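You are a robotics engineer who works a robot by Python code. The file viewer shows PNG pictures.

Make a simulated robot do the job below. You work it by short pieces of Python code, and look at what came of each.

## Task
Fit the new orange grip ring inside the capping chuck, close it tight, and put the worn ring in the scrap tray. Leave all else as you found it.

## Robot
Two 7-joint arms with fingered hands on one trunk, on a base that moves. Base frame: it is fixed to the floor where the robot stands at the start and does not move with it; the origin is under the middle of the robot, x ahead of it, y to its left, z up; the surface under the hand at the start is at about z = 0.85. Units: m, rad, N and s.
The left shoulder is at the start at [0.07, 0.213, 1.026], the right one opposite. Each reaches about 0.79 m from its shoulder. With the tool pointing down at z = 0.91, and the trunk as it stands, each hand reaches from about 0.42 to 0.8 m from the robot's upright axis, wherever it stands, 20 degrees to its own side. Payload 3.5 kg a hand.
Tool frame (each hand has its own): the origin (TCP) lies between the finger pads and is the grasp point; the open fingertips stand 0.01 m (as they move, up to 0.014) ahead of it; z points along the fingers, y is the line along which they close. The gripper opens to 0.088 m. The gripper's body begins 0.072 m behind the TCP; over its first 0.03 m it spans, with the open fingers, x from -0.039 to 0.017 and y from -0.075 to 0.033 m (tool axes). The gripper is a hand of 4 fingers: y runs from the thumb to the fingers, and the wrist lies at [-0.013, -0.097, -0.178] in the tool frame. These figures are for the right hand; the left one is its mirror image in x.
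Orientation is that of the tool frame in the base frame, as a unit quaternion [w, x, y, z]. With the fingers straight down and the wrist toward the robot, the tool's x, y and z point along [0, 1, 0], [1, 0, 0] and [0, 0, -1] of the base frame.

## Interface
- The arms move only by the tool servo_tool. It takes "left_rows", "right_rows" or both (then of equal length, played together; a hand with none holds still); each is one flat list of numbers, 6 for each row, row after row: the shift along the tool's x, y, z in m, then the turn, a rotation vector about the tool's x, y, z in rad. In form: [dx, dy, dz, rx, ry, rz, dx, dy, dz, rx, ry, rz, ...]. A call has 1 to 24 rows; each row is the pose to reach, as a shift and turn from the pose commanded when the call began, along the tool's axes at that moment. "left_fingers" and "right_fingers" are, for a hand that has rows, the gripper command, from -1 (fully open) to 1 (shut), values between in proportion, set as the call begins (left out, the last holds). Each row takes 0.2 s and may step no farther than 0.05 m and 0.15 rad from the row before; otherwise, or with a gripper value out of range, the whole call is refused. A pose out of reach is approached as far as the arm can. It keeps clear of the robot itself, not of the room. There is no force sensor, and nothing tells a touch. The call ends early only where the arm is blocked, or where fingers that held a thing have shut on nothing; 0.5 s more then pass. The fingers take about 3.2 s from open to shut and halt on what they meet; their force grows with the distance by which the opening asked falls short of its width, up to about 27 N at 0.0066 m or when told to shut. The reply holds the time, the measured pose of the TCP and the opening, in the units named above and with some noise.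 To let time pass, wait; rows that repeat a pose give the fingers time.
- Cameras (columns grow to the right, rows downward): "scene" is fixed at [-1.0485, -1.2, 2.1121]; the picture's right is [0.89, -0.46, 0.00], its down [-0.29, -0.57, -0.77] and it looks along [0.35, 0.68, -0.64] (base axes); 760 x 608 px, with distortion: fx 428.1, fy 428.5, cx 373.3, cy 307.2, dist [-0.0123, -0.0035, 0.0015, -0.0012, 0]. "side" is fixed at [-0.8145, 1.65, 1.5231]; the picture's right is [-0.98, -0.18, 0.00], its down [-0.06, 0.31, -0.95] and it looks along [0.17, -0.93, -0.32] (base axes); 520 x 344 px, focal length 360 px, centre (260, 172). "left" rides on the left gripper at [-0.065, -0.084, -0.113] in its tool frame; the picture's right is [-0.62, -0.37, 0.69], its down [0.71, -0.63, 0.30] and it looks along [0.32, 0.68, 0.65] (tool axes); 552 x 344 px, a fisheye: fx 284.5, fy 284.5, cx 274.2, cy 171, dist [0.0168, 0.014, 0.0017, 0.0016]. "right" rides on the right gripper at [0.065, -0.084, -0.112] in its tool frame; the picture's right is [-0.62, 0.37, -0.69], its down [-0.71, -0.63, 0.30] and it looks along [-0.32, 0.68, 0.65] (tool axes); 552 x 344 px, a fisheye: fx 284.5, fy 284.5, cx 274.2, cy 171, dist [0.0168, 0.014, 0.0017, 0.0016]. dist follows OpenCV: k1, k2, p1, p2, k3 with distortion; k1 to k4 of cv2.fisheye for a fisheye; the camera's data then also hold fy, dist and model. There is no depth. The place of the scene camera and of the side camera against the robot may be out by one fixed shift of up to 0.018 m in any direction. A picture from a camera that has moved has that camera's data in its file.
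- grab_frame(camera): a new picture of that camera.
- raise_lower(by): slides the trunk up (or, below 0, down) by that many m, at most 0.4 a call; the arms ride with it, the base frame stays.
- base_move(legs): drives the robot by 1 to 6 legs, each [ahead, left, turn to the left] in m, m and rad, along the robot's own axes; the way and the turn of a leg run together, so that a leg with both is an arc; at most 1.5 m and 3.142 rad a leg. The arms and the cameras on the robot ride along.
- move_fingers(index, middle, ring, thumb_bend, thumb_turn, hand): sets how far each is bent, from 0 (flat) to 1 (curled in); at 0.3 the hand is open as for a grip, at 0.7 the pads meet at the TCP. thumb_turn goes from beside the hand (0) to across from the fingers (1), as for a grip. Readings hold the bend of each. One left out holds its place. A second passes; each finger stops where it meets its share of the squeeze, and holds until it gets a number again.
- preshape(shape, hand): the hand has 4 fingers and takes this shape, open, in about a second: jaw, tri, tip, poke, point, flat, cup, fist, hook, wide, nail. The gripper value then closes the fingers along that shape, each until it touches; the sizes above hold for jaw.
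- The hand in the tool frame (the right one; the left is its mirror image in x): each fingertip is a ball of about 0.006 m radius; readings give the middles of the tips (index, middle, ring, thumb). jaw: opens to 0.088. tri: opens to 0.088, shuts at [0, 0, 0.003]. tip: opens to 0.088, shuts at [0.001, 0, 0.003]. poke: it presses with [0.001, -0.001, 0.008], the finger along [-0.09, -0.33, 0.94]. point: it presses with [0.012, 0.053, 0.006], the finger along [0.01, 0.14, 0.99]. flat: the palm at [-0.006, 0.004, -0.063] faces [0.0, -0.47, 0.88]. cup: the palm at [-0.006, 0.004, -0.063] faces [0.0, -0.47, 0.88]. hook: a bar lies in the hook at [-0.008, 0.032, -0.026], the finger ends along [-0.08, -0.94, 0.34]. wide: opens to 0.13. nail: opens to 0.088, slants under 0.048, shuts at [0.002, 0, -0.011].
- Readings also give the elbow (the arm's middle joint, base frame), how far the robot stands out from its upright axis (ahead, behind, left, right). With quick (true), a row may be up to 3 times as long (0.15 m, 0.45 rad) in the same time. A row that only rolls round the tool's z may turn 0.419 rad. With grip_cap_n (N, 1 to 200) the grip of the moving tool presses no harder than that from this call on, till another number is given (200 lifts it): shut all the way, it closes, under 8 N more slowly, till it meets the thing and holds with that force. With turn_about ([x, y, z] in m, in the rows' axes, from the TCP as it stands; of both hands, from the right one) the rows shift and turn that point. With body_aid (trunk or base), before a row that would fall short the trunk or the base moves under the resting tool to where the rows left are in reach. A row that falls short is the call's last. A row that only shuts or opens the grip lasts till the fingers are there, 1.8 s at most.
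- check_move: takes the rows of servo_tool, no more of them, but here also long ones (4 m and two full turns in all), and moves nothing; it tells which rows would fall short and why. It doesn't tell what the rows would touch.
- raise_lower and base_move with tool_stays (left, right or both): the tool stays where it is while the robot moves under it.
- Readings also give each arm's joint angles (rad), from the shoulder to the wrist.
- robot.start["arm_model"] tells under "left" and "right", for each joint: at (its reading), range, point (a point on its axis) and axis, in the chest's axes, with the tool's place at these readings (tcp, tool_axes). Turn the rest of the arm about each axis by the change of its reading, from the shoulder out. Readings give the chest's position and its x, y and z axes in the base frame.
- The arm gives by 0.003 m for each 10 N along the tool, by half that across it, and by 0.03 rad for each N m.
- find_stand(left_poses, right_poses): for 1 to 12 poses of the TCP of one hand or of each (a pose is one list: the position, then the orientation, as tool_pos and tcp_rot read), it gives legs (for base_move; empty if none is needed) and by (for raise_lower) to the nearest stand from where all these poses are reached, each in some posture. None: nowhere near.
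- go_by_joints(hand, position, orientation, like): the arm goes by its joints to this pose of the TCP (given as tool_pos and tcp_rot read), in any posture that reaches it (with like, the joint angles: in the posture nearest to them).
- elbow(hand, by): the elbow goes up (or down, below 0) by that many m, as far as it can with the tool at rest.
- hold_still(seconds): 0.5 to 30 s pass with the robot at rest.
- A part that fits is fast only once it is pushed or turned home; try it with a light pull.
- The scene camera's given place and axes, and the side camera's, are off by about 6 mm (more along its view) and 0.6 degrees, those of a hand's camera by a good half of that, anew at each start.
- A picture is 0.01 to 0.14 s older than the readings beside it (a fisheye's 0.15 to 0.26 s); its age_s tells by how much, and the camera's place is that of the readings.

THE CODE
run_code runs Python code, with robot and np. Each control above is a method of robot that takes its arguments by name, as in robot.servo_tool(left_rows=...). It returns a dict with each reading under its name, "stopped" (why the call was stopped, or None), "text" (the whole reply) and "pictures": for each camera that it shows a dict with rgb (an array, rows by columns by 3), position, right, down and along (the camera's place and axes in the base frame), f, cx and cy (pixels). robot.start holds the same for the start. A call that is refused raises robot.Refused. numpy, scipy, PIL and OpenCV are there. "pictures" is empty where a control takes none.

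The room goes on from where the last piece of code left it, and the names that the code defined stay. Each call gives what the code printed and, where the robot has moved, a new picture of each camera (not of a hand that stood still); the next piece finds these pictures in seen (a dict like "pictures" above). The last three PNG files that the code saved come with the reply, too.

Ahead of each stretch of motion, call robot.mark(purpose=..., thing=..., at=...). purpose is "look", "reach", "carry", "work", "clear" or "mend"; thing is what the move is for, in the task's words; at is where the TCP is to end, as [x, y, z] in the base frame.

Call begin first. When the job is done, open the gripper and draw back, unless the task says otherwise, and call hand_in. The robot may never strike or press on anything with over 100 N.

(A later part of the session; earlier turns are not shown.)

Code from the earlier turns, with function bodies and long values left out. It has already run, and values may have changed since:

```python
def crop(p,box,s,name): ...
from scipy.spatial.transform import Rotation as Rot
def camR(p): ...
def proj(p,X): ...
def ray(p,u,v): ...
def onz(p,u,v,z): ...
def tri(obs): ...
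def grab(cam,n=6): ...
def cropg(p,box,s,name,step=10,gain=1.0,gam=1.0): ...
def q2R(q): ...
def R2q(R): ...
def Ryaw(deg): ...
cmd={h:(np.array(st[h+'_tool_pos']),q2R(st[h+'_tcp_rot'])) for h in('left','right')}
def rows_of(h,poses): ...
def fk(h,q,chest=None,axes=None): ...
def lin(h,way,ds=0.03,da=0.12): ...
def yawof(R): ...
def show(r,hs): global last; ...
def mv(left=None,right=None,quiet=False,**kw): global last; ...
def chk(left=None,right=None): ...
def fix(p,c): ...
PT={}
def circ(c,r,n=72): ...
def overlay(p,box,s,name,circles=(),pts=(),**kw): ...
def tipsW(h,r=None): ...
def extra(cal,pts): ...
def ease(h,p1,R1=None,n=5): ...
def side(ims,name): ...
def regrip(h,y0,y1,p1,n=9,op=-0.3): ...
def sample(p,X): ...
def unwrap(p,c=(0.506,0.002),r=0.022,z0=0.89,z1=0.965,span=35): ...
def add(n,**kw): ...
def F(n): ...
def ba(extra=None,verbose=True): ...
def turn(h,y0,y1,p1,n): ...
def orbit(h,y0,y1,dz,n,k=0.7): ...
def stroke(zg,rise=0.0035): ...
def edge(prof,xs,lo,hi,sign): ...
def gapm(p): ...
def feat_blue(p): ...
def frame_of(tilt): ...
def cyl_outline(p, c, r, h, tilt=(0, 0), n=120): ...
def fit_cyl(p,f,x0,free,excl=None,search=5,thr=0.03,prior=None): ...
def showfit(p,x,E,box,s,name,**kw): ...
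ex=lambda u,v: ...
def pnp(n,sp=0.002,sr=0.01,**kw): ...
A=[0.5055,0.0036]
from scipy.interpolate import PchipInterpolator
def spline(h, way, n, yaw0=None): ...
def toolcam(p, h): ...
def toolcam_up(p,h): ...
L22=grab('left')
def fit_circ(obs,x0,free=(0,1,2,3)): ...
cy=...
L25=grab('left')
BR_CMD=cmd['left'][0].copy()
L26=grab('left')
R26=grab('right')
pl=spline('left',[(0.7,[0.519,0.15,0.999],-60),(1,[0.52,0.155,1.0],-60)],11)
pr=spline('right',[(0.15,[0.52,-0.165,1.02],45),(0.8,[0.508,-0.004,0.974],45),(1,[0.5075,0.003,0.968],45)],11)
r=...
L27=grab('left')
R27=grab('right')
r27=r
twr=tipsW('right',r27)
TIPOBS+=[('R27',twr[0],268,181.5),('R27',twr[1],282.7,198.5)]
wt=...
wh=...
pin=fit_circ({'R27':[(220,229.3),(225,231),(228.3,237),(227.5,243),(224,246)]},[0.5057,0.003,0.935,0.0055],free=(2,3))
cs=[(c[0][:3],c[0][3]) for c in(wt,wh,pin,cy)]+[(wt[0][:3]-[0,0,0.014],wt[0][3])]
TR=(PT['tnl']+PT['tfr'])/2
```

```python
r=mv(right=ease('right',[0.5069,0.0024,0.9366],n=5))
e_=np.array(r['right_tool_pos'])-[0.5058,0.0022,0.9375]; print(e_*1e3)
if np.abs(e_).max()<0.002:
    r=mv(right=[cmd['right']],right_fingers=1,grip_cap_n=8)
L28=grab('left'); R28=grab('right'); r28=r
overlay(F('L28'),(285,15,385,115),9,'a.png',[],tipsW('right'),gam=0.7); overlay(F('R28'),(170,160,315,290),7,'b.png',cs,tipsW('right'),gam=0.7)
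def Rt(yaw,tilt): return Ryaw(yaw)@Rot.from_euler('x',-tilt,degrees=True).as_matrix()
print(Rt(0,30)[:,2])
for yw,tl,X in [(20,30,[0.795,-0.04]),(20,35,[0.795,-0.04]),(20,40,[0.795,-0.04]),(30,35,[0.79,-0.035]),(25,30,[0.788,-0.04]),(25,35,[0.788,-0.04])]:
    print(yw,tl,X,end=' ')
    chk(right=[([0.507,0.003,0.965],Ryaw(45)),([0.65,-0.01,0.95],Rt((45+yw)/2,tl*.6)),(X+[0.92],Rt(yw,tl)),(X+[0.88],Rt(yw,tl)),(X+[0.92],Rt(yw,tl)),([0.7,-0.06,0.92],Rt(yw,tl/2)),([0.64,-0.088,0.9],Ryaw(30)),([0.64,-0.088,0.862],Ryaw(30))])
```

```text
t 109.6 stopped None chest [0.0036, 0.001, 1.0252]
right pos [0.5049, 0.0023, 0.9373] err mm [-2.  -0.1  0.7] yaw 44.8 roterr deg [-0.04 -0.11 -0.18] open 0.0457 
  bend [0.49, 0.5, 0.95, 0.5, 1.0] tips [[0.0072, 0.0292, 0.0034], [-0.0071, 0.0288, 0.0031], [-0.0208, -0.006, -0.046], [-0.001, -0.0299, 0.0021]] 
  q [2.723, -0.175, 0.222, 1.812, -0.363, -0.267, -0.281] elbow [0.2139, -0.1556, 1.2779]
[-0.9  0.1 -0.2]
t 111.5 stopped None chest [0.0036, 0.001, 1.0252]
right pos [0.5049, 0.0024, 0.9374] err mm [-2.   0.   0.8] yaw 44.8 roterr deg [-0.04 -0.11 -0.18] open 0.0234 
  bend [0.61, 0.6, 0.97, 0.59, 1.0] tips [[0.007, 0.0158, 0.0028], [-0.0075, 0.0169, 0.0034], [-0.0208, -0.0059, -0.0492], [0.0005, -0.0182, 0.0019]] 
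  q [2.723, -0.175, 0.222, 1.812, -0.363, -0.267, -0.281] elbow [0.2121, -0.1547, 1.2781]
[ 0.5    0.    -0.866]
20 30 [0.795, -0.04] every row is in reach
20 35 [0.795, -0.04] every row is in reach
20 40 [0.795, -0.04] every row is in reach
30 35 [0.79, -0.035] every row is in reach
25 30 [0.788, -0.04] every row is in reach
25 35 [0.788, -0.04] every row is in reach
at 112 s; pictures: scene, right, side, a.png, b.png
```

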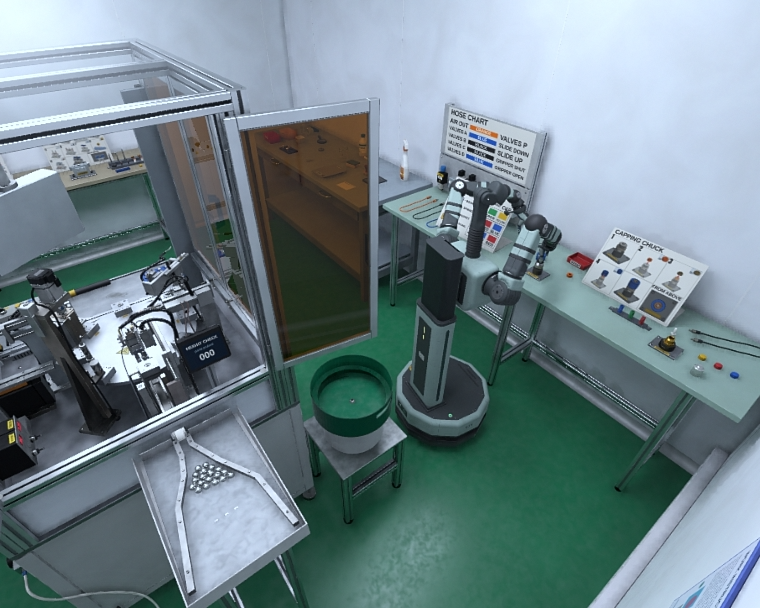

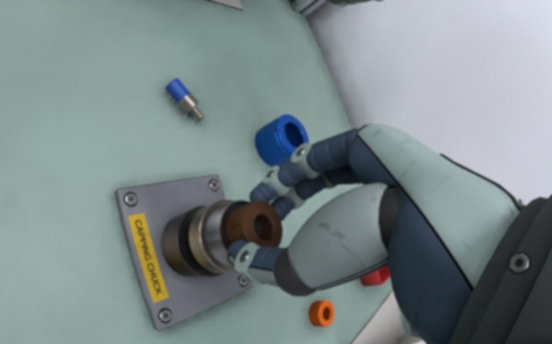

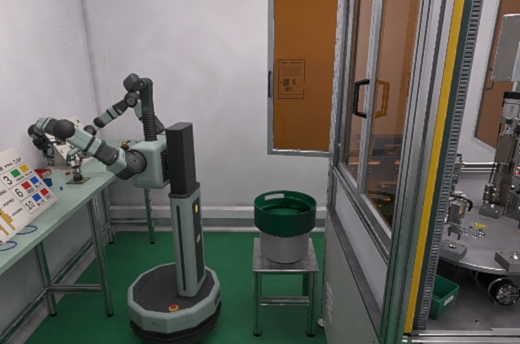

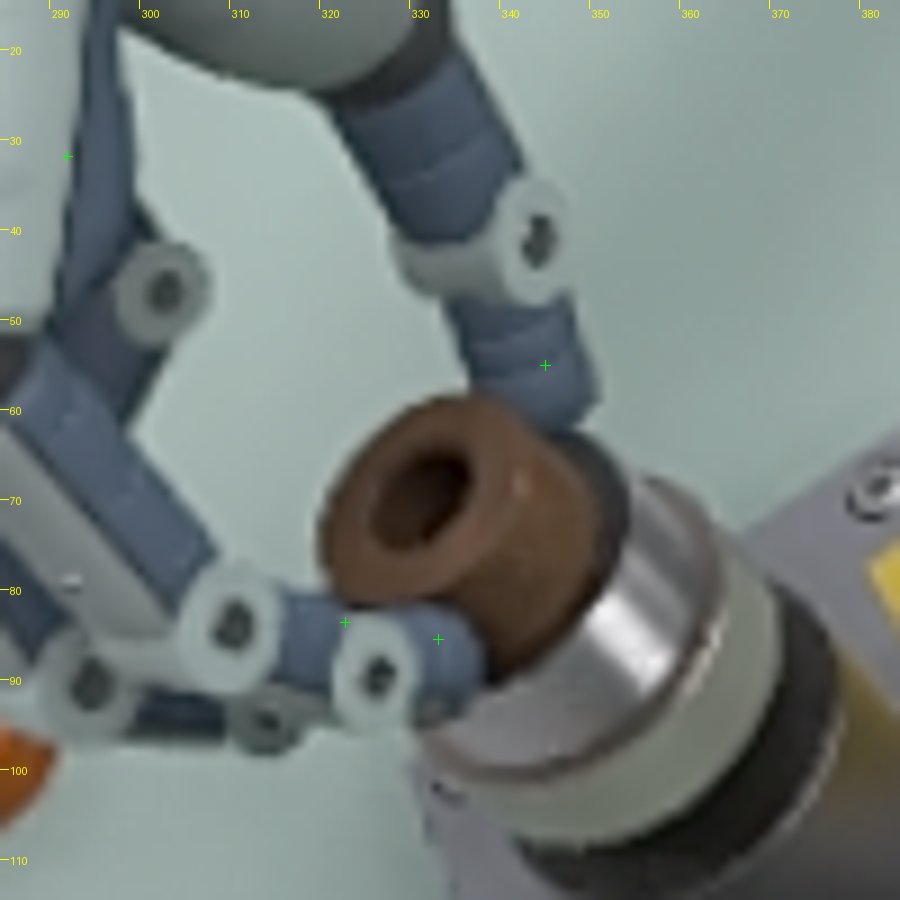

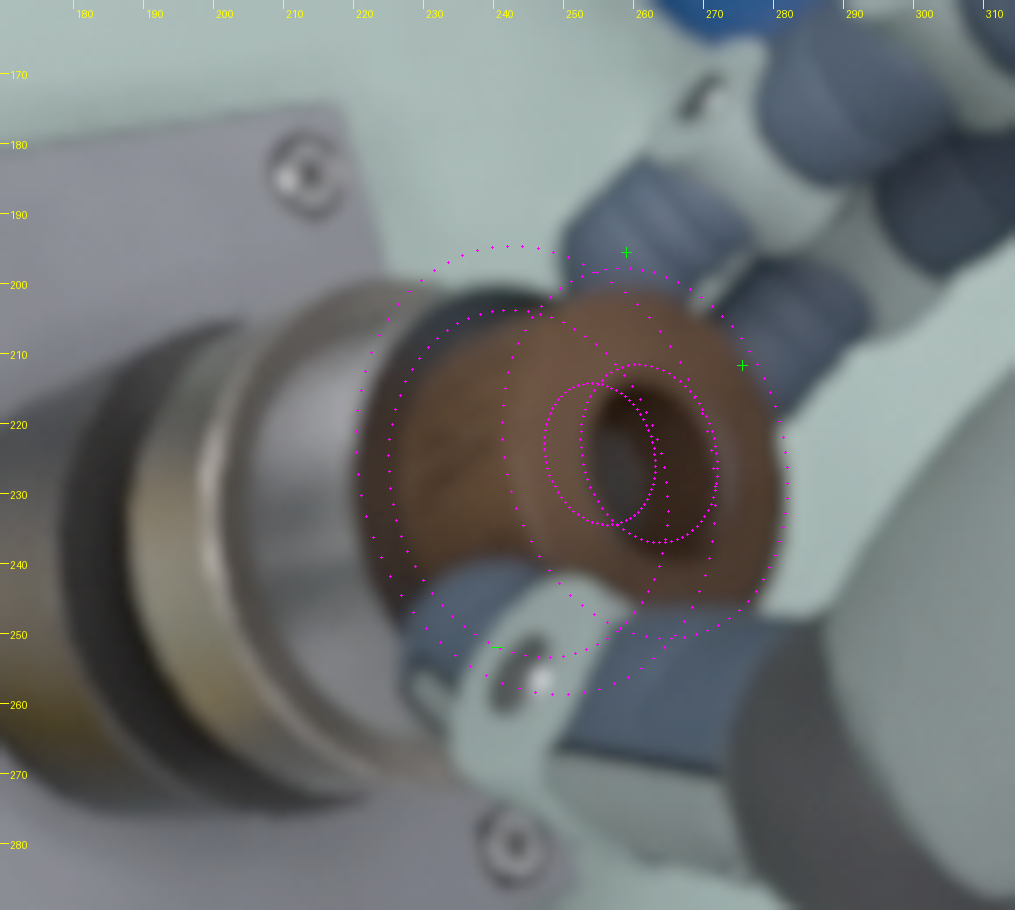

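```python
ctop=tri([(F('L21'),101,59),(F('L24'),51,137),(F('S0'),614.5,226.5)]); cbot=tri([(F('L21'),277,71),(F('L24'),262,145),(F('R0'),159,135)]); print(ctop,cbot)
def seg_d(P,a,b):
    t=np.clip((P-a)@(b-a)/((b-a)@(b-a)),0,1); return np.linalg.norm(P-a-t*(b-a))
for yw,tl,X in [(20,28,[0.79,-0.03]),(15,28,[0.79,-0.03]),(15,30,[0.79,-0.028]),(10,30,[0.79,-0.03])]:
    X3=np.array(X+[0.88]); W=X3+Rt(yw,tl)@[-0.013,-0.097,-0.178]; K=X3+Rt(yw,tl)@[-0.039,0.0,-0.1]
    print(yw,tl,X,W,seg_d(W,cbot[0],ctop[0]).round(3),seg_d(K,cbot[0],ctop[0]).round(3),end=' ')
    chk(right=[([0.507,0.003,0.965],Ryaw(45)),([0.65,-0.01,0.95],Rt((45+yw)/2,tl*.6)),(X+[0.92],Rt(yw,tl)),(X+[0.875],Rt(yw,tl)),(X+[0.92],Rt(yw,tl))])
cropg(L22,(170,0,300,130),8,'a.png',gam=0.7)
for u,v in [(186,107),(237,81),(262,12),(213,37),(222,101)]: print(onz(F('L22'),u,v,0.8805))
```

```text
(array([ 0.799 , -0.1289,  1.1105]), [array([-0.81, -0.37]), array([-0.  ,  0.53]), array([-0.03,  0.33])]) (array([ 0.6498, -0.1555,  0.8544]), [array([-0.17,  0.25]), array([-0.27, -0.28]), array([-0.47,  0.37])])
20 28 [0.79, -0.03] [ 0.6354 -0.1001  0.9916] 0.093 0.07 every row is in reach
15 28 [0.79, -0.03] [ 0.6299 -0.0864  0.9916] 0.105 0.07 every row is in reach
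15 30 [0.79, -0.028] [ 0.6263 -0.0853  0.9857] 0.106 0.071 every row is in reach
10 30 [0.79, -0.03] [ 0.6219 -0.0728  0.9857] 0.116 0.071 every row is in reach
[0.8112 0.0258 0.8805]
[0.7217 0.001  0.8805]
[ 0.7345 -0.0802  0.8805]
[ 0.8288 -0.0713  0.8805]
[0.7331 0.0203 0.8805]
at 112 s; pictures: scene, side, a.png
```

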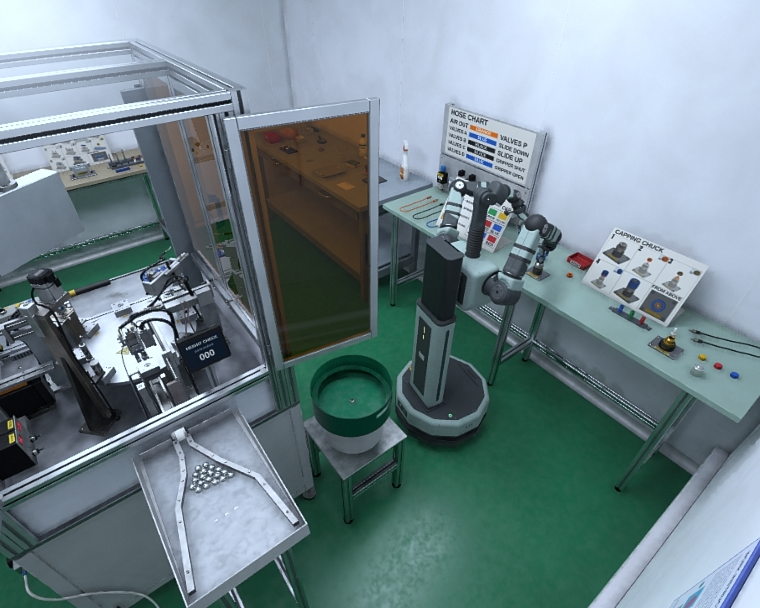

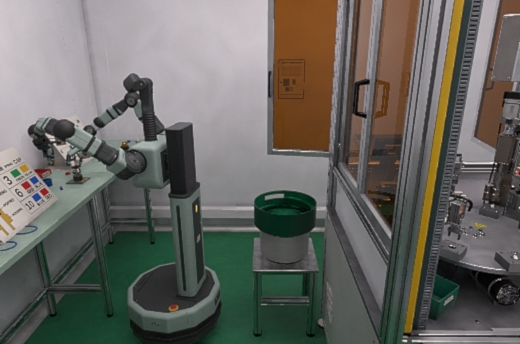

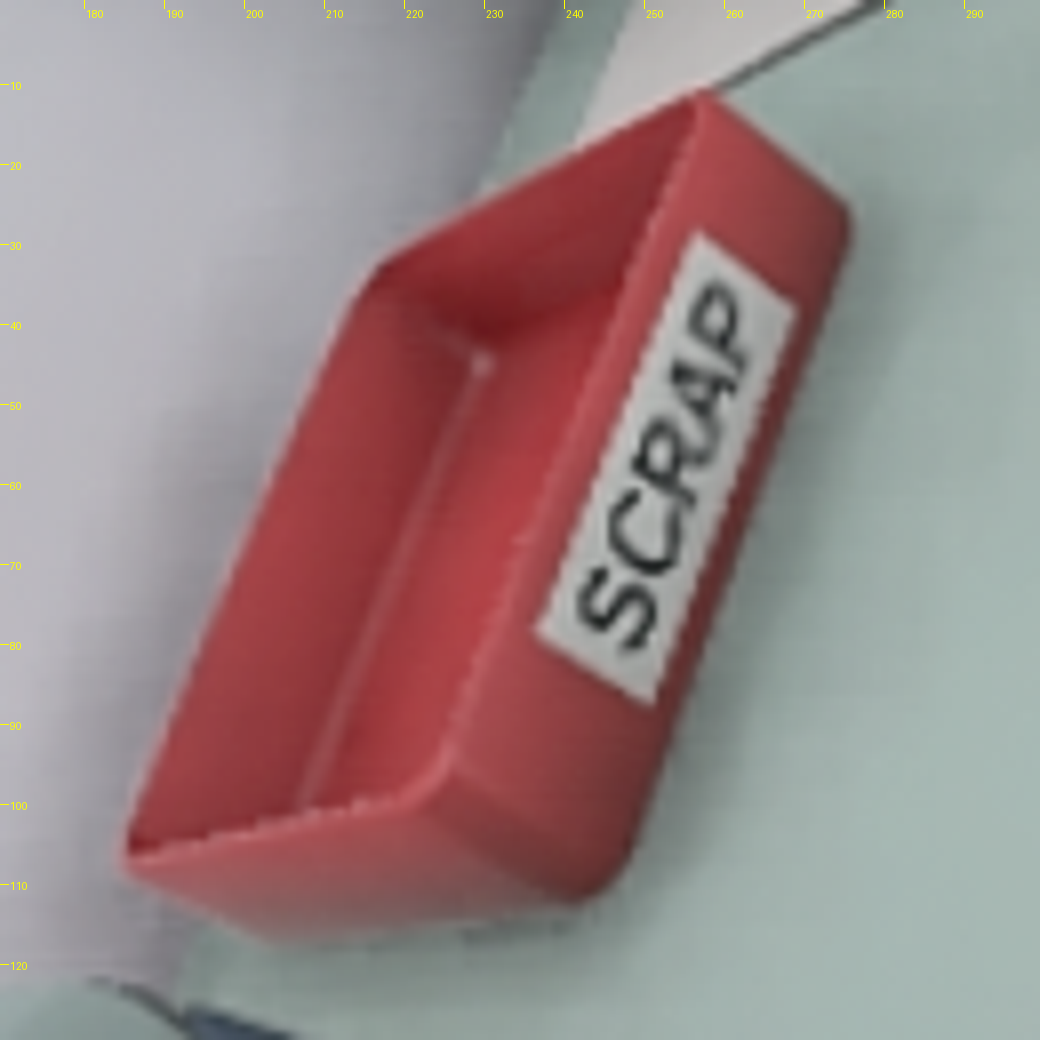

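```python
def spline2(h,way,n,yt0):
    p0=cmd[h][0]
    ts=[-.05,0]+[w[0] for w in way]+[1.05]; V=[np.r_[p0,yt0]]*2+[np.r_[w[1],w[2],w[3]] for w in way]; V.append(V[-1])
    v=PchipInterpolator(ts,np.array(V))(np.arange(0,n+1)/n); P=[(a[:3],Rt(a[3],a[4])) for a in v]
    print('max step',np.linalg.norm(np.diff(v[:,:3],axis=0),axis=1).max().round(4),max(Rot.from_matrix(a[1].T@b[1]).magnitude() for a,b in zip(P,P[1:])))
    return P[1:]
WR_CMD=cmd['right'][0].copy()
robot.mark(purpose='carry',thing='worn ring',at=[0.787,-0.03,0.882])
path=spline2('right',[(0.25,WR_CMD+[0,0,0.024],45,0),(0.36,[0.53,0.0,0.97],42,2),(0.65,[0.69,-0.02,0.95],27,20),(0.9,[0.778,-0.03,0.916],20,27),(1,[0.782,-0.03,0.912],20,27)],18,(45,0))
if chk(right=path): r=mv(right=path)
L29=grab('left'); R29=grab('right'); r29=r
overlay(F('L29'),(300,40,385,115),12,'a.png',[],gam=0.7); overlay(F('R29'),(110,120,330,320),6,'b.png',[],[PT['tnl'],PT['tnr'],PT['tfr'],[0.8112,0.0258,0.8805],[0.786,-0.03,0.854]],gam=0.7)
```

```text
max step 0.0367 0.09371064111168421
every row is in reach
t 115.6 stopped None chest [0.0038, 0.0015, 1.0251]
right pos [0.7808, -0.0296, 0.9112] err mm [-1.2  0.4 -0.8] yaw 20.1 roterr deg [-0.31  0.21 -0.05] open 0.0211 
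  bend [0.61, 0.6, 1.0, 0.6, 1.0] tips [[0.007, 0.0158, 0.0028], [-0.0075, 0.0169, 0.0034], [-0.0214, -0.0043, -0.0546], [-0.0004, -0.0182, 0.0023]] 
  q [1.969, -0.152, 0.124, 0.778, -0.117, -0.082, -0.113] elbow [0.3516, -0.1639, 1.114]
at 116 s; pictures: scene, right, side, a.png, b.png
```

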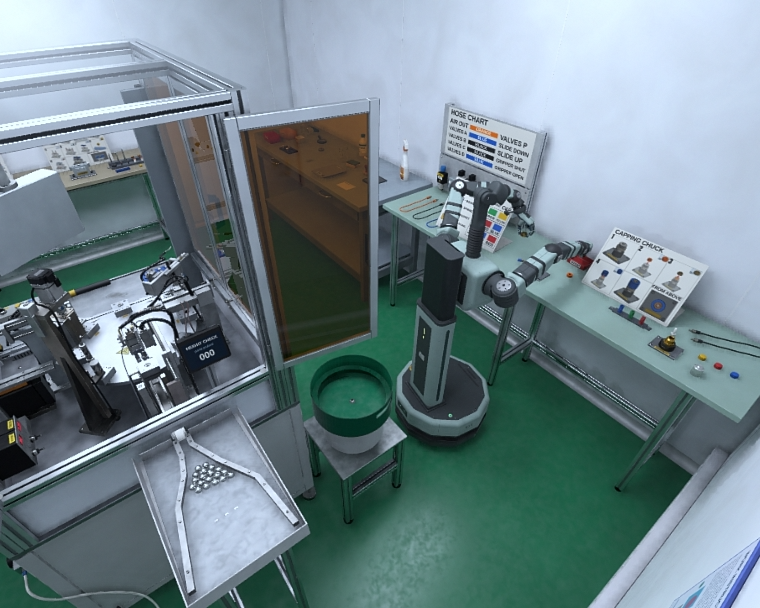

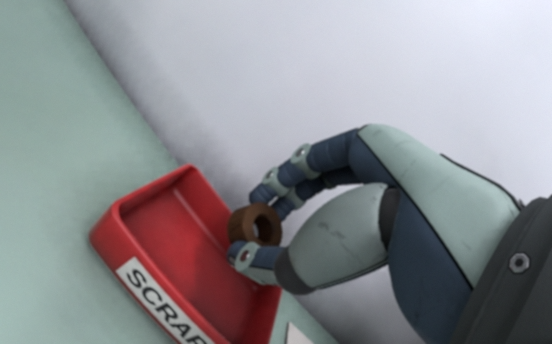

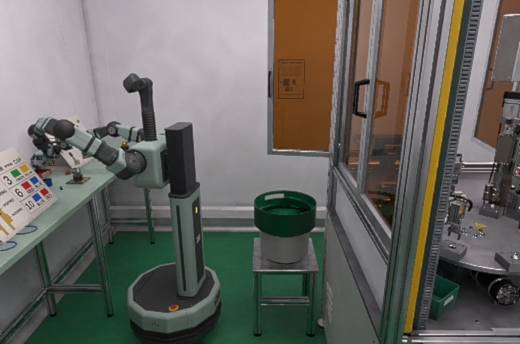

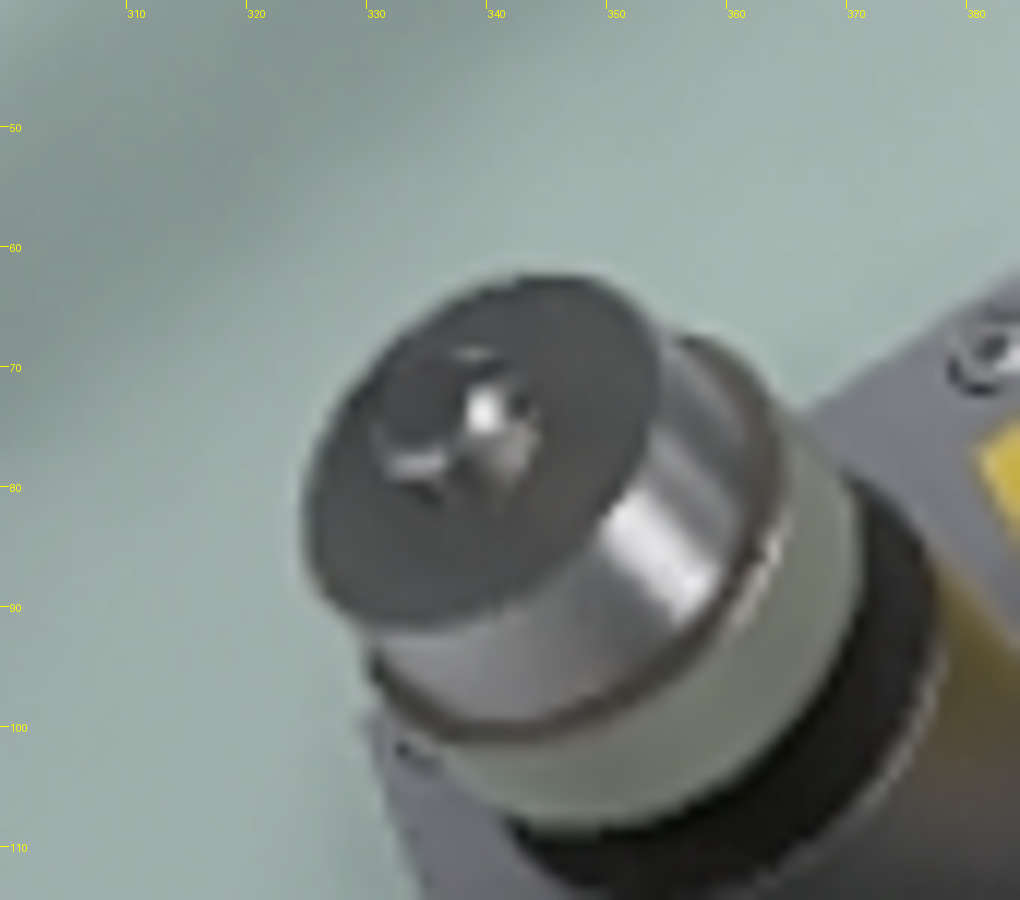

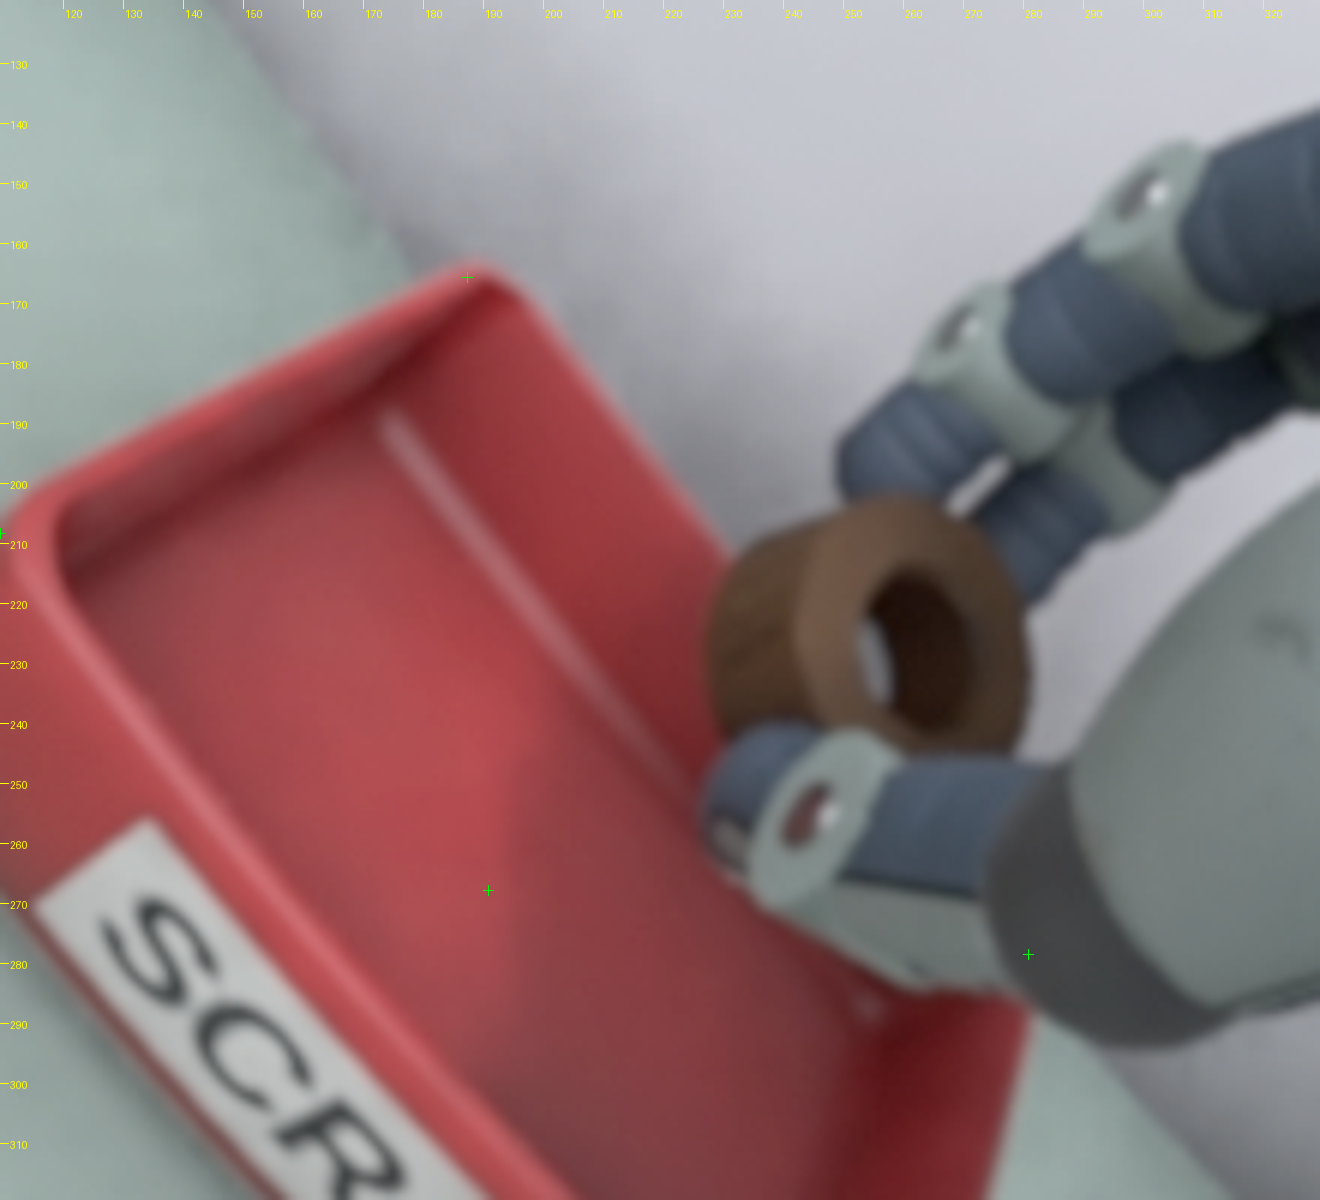

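```python
p=F('R29')
print('wall',onz(p,160,140,0.851),onz(p,303,307,0.851))
print('near rim',onz(p,150,260,0.8805),onz(p,190,305,0.8805),'far rim',onz(p,215,193,0.8805))
for tl in (16,18,20,22):
    print(tl,end=' '); chk(right=[([0.788,-0.03,0.875],Rt(22,tl)),([0.785,-0.03,0.905],Rt(22,tl))])
tc=toolcam(R29,'right')
for u,v in [(233,266),(240,272),(250,278),(262,284),(278,287),(295,294),(315,287)]:
    d=ray(tc,u,v); print((tc['position']+d*(0.004-tc['position'][0])/d[0]))
```

```text
wall [0.8468 0.0668 0.851 ] [ 0.88  -0.135  0.851]
near rim [ 0.7365 -0.0112  0.8805] [ 0.7395 -0.038   0.8805] far rim [0.8216 0.0008 0.8805]
16 right hand would fall short: row 1, 2 (row 1: the arm is stretched; short by 0.008 m and 0.035 rad; no clear posture reaches the last pose from here; it does with the base 0.1 m ahead and 0.0 to the left; it does with the tool turned by [0.192, -0.489, 0.0] rad about the base axes; with body_aid the robot looks for a place from which the rows are in reach)
18 every row is in reach
20 every row is in reach
22 every row is in reach
[ 0.004  -0.0292 -0.0043]
[ 0.004  -0.033  -0.0124]
[ 0.004  -0.0365 -0.0215]
[ 0.004  -0.0396 -0.0306]
[ 0.004  -0.0412 -0.0398]
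[ 0.004  -0.0441 -0.0491]
[ 0.004  -0.0419 -0.0562]
at 116 s; pictures: scene, side
```

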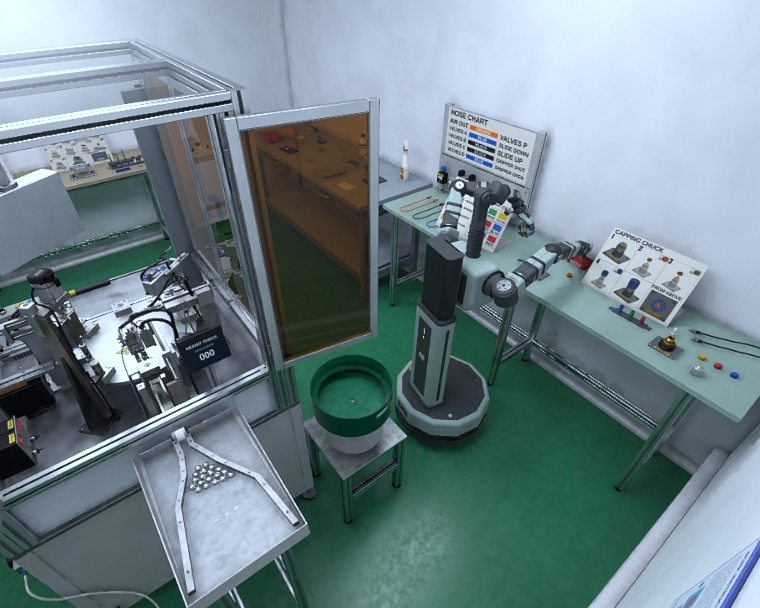

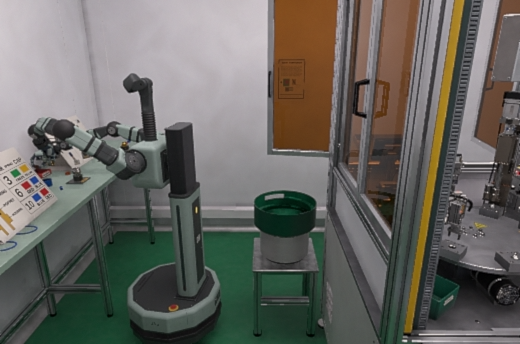

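```python
robot.mark(purpose='carry',thing='worn ring',at=[0.792,-0.03,0.875])
path=ease('right',[0.793,-0.03,0.8755],Rt(22,22),n=6)
if chk(right=path):
    r=mv(right=path)
    robot.mark(purpose='clear',thing='worn ring',at=[0.792,-0.03,0.875])
    r=mv(right=[cmd['right']],right_fingers=0.18)
R30=grab('right'); cropg(R30,(110,120,330,320),5,'b.png',gam=0.7)
```

```text
every row is in reach
t 117.5 stopped None chest [0.0039, 0.0016, 1.0251]
right pos [0.7935, -0.0294, 0.8762] err mm [0.5 0.6 0.7] yaw 21.9 roterr deg [-0.04 -0.26 -0.18] open 0.0211 
  bend [0.61, 0.6, 1.0, 0.6, 1.0] tips [[0.007, 0.0158, 0.0028], [-0.0075, 0.0169, 0.0034], [-0.0214, -0.0043, -0.0546], [-0.0004, -0.0182, 0.0023]] 
  q [1.703, -0.157, 0.124, 0.33, -0.134, -0.356, -0.15] elbow [0.3609, -0.1601, 1.0353]
t 119.4 stopped None chest [0.0038, 0.0016, 1.0251]
right pos [0.7934, -0.0294, 0.8762] err mm [0.4 0.6 0.7] yaw 21.9 roterr deg [-0.04 -0.26 -0.18] open 0.0349 
  bend [0.54, 0.54, 0.95, 0.55, 1.0] tips [[0.0063, 0.0241, 0.0036], [-0.0073, 0.0242, 0.0028], [-0.0208, -0.0055, -0.046], [0.0002, -0.0245, 0.0028]] 
  q [1.703, -0.157, 0.122, 0.33, -0.134, -0.354, -0.15] elbow [0.3609, -0.1601, 1.0353]
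at 119 s; pictures: scene, right, side, b.png
```

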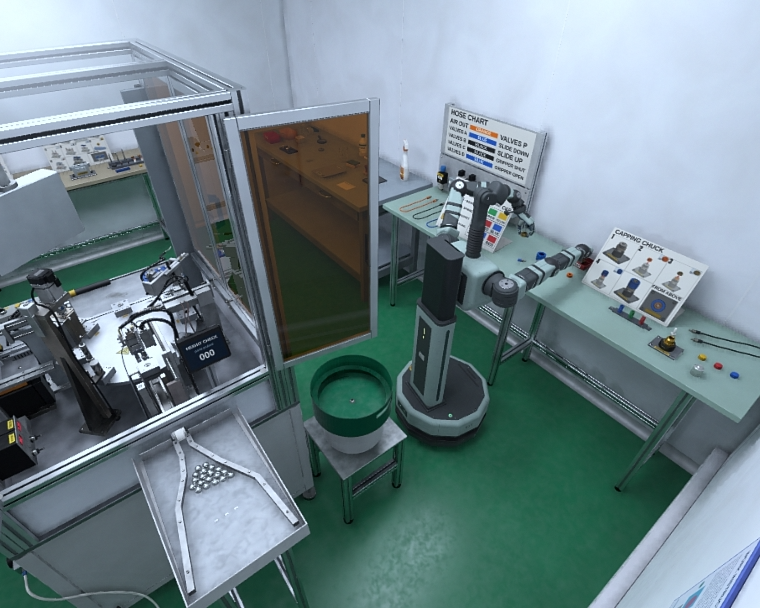

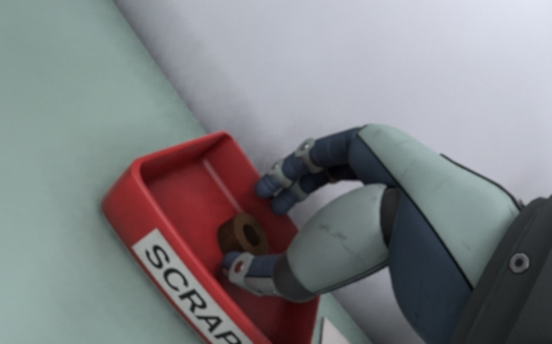

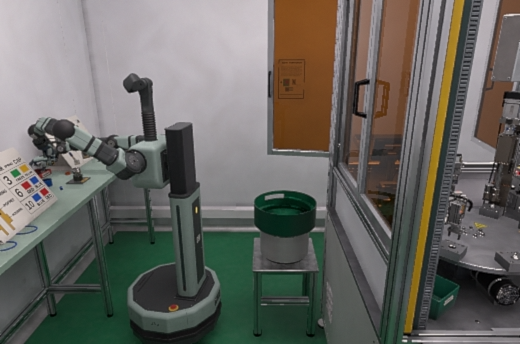

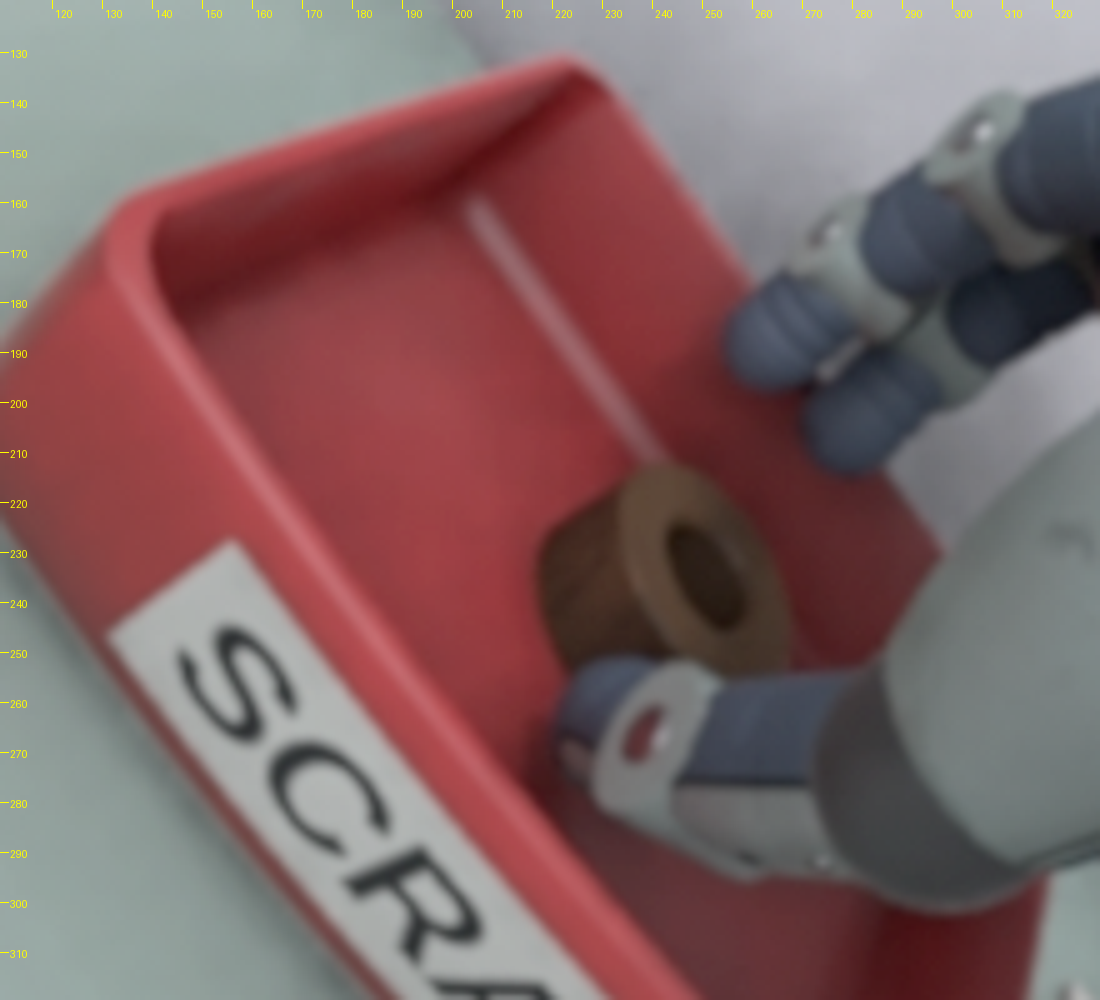

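```python
robot.mark(purpose='reach',thing='new orange grip ring',at=[0.640,-0.089,0.8625])
path=spline2('right',[(0.3,[0.788,-0.031,0.917],22,22),(0.6,[0.70,-0.065,0.922],24,10),(0.88,[0.644,-0.088,0.895],25,0),(1,[0.6412,-0.089,0.89],25,0)],15,(22,22))
if chk(right=path): r=mv(right=path,right_fingers=-0.05)
L31=grab('left'); R31=grab('right'); r31=r
def feat_or(p):
    a=p['rgb'].astype(float); return (a[...,0]-a[...,2])/(a.sum(2)+30)
for n in ['L5b','L21','R24','R27']:
    p=F(n); print(n,fit_cyl(p,feat_or(p),list(PT['ring'])+[0.0138,0.0135,0,0],[0,1,3,4])[:2])
p=F('R31'); xr,e,E=fit_cyl(p,feat_or(p),list(PT['ring'])+[0.0138,0.0135,0,0],[0,1,3,4],lambda u,v:v>254 and u>213); print(xr,e)
showfit(p,xr,E,(160,165,305,295),7,'b.png',gam=0.8)
side([cropg(p,(235,160,385,280),5,None,gam=0.7) for p in (L26,L31)],'c.png')
```

```text
max step 0.027 0.06229213231150181
every row is in reach
t 122.7 stopped None chest [0.0034, 0.0014, 1.0248]
right pos [0.6384, -0.0903, 0.8902] err mm [-2.8 -1.3  0.2] yaw 24.7 roterr deg [ 0.1  -0.06 -0.25] open 0.0441 
  bend [0.49, 0.49, 0.95, 0.5, 1.0] tips [[0.0067, 0.0286, 0.0026], [-0.0072, 0.0288, 0.003], [-0.0208, -0.0055, -0.046], [0.0007, -0.0294, 0.0032]] 
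  q [2.351, -0.061, 0.113, 1.382, -0.162, -0.342, -0.218] elbow [0.2988, -0.1928, 1.2144]
L5b (array([ 0.6402, -0.0889,  0.8643,  0.0136,  0.0125,  0.    ,  0.    ]), np.float64(0.22))
L21 (array([ 0.6398, -0.0889,  0.8643,  0.0129,  0.0126,  0.    ,  0.    ]), np.float64(0.18))
R24 (array([ 0.6408, -0.0892,  0.8643,  0.0133,  0.0102,  0.    ,  0.    ]), np.float64(0.27))
R27 (array([ 0.6414, -0.0915,  0.8643,  0.0111,  0.0156,  0.    ,  0.    ]), np.float64(0.73))
[ 0.6413 -0.0901  0.8643  0.0139  0.0122  0.      0.    ] 0.23
at 123 s; pictures: scene, right, side, b.png, c.png
```

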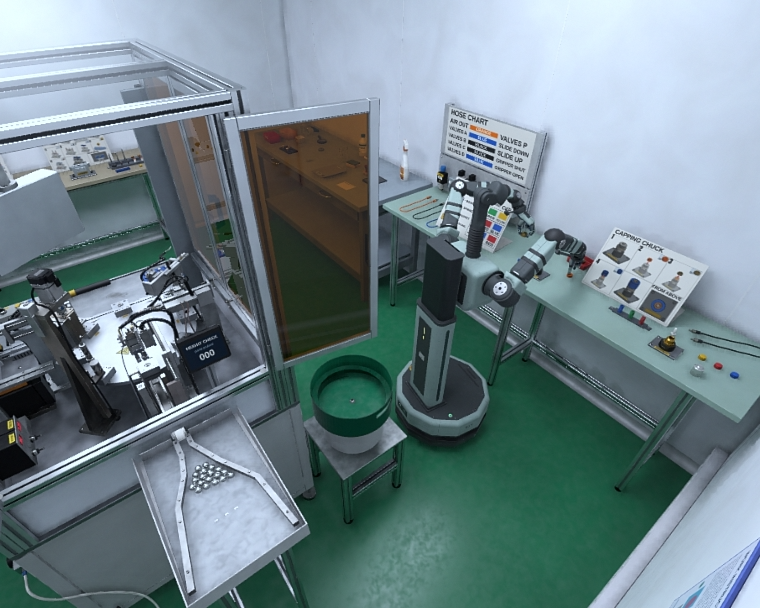

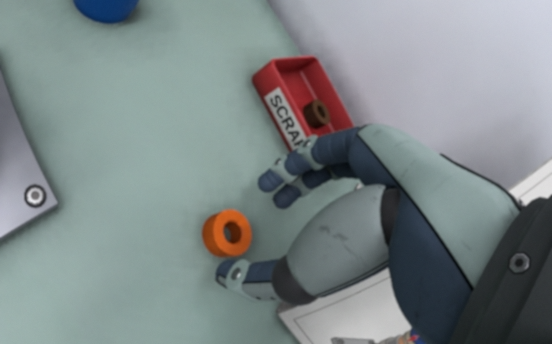

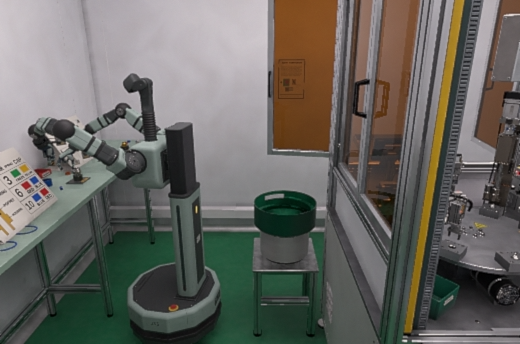

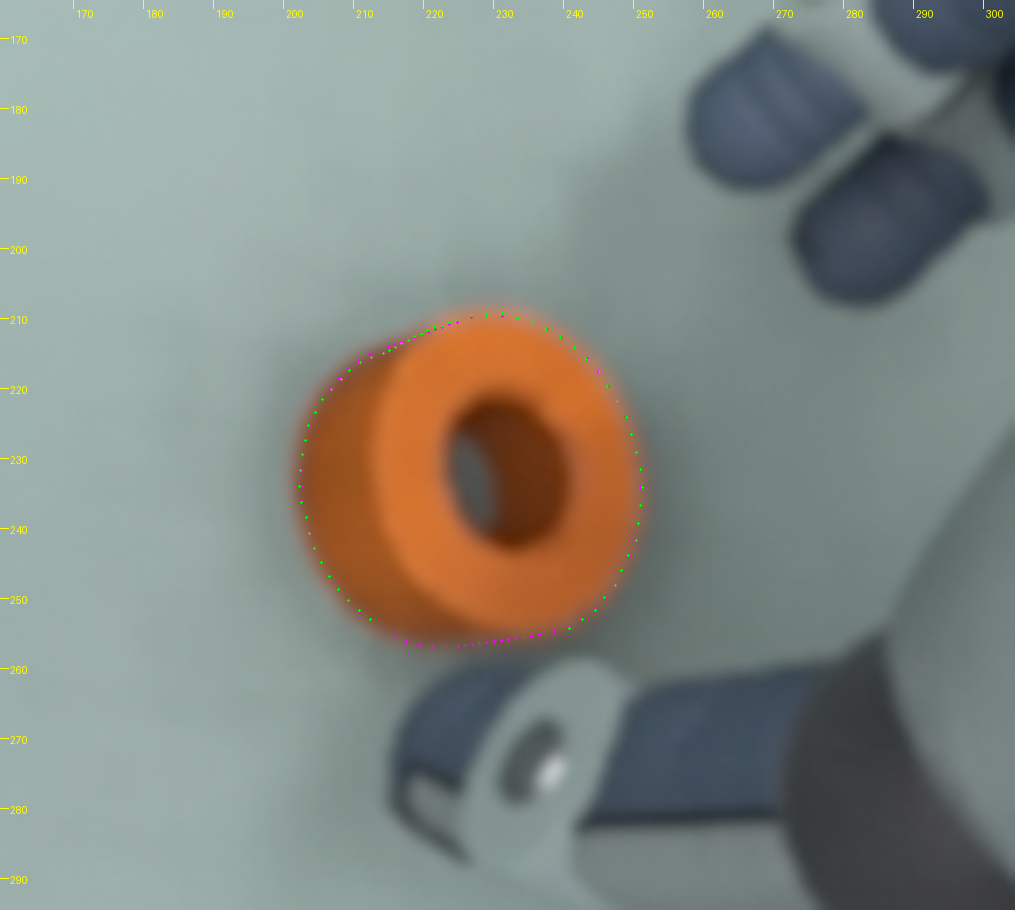

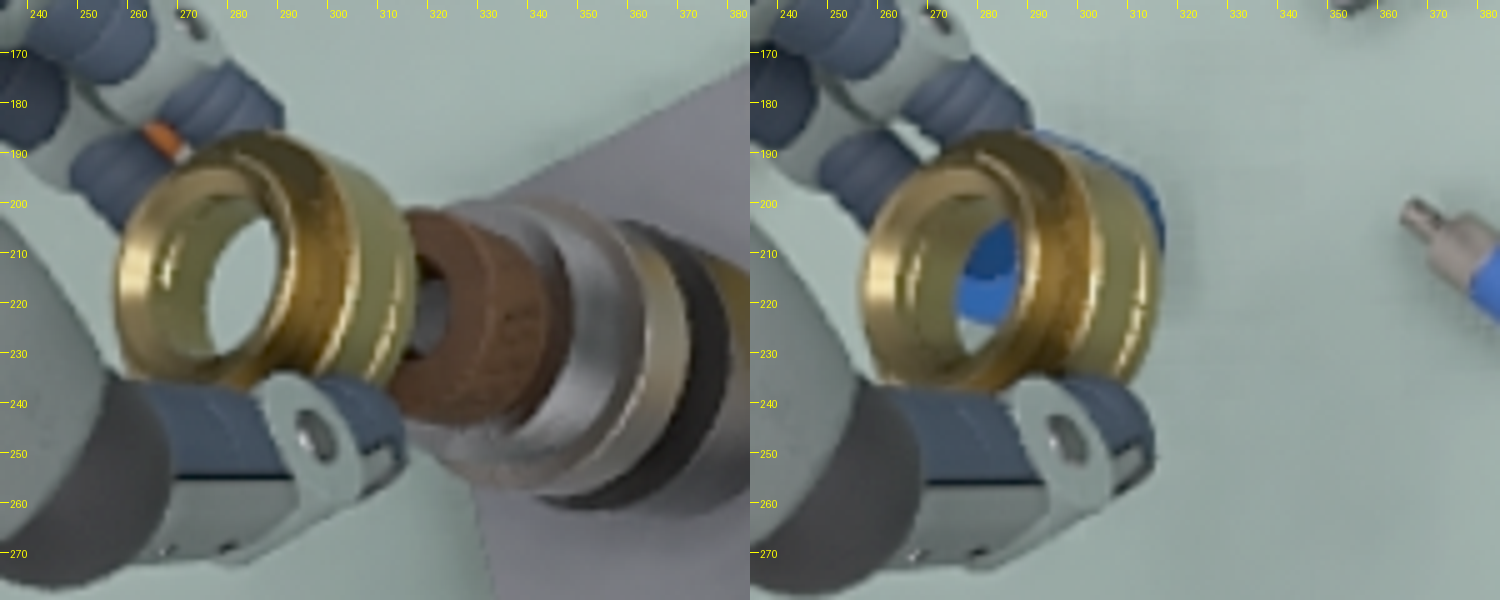

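```python
r=mv(right=ease('right',[0.6430,-0.0888,0.8621],n=5))
e_=np.array(r['right_tool_pos'])-[0.6408,-0.0895,0.8627]; print(e_*1e3)
if np.abs(e_).max()<0.002:
    r=mv(right=[cmd['right']],right_fingers=1,grip_cap_n=7)
L32=grab('left'); R32=grab('right'); r32=r
exr=lambda u,v:v>238 and u<262 or v>243
p=toolcam_up(R32,'right'); xh,e,E=fit_cyl(p,feat_or(p),[0,0,0.0016,0.0139,0.0125,0,0],[0,1],exr); print(xh,e)
showfit(p,xh,E,(200,170,310,280),8,'b.png',gam=0.8)
cropg(L32,(240,50,330,130),10,'a.png',gam=0.8)
```

```text
t 124.0 stopped None chest [0.0035, 0.0014, 1.0247]
right pos [0.6426, -0.0887, 0.8631] err mm [-0.4  0.1  1. ] yaw 24.7 roterr deg [ 0.1  -0.06 -0.25] open 0.0441 
  bend [0.49, 0.49, 0.95, 0.5, 1.0] tips [[0.0067, 0.0286, 0.0026], [-0.0072, 0.0288, 0.003], [-0.0208, -0.0055, -0.046], [0.0007, -0.0294, 0.0032]] 
  q [2.293, -0.068, 0.108, 1.377, -0.161, -0.291, -0.227] elbow [0.3107, -0.1897, 1.1992]
[1.8 0.8 0.4]
t 125.9 stopped None chest [0.0034, 0.0014, 1.0248]
right pos [0.6427, -0.0886, 0.8635] err mm [-0.3  0.2  1.4] yaw 24.7 roterr deg [ 0.1  -0.06 -0.25] open 0.0205 
  bend [0.61, 0.6, 0.98, 0.6, 1.0] tips [[0.0074, 0.0162, 0.0037], [-0.0067, 0.0167, 0.004], [-0.0211, -0.006, -0.0496], [0.0004, -0.0181, 0.0029]] 
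  q [2.293, -0.068, 0.108, 1.375, -0.161, -0.291, -0.227] elbow [0.3107, -0.1897, 1.1992]
[ 0.0001 -0.0008  0.0016  0.0139  0.0125  0.      0.    ] 0.68
at 126 s; pictures: scene, right, side, b.png, a.png
```

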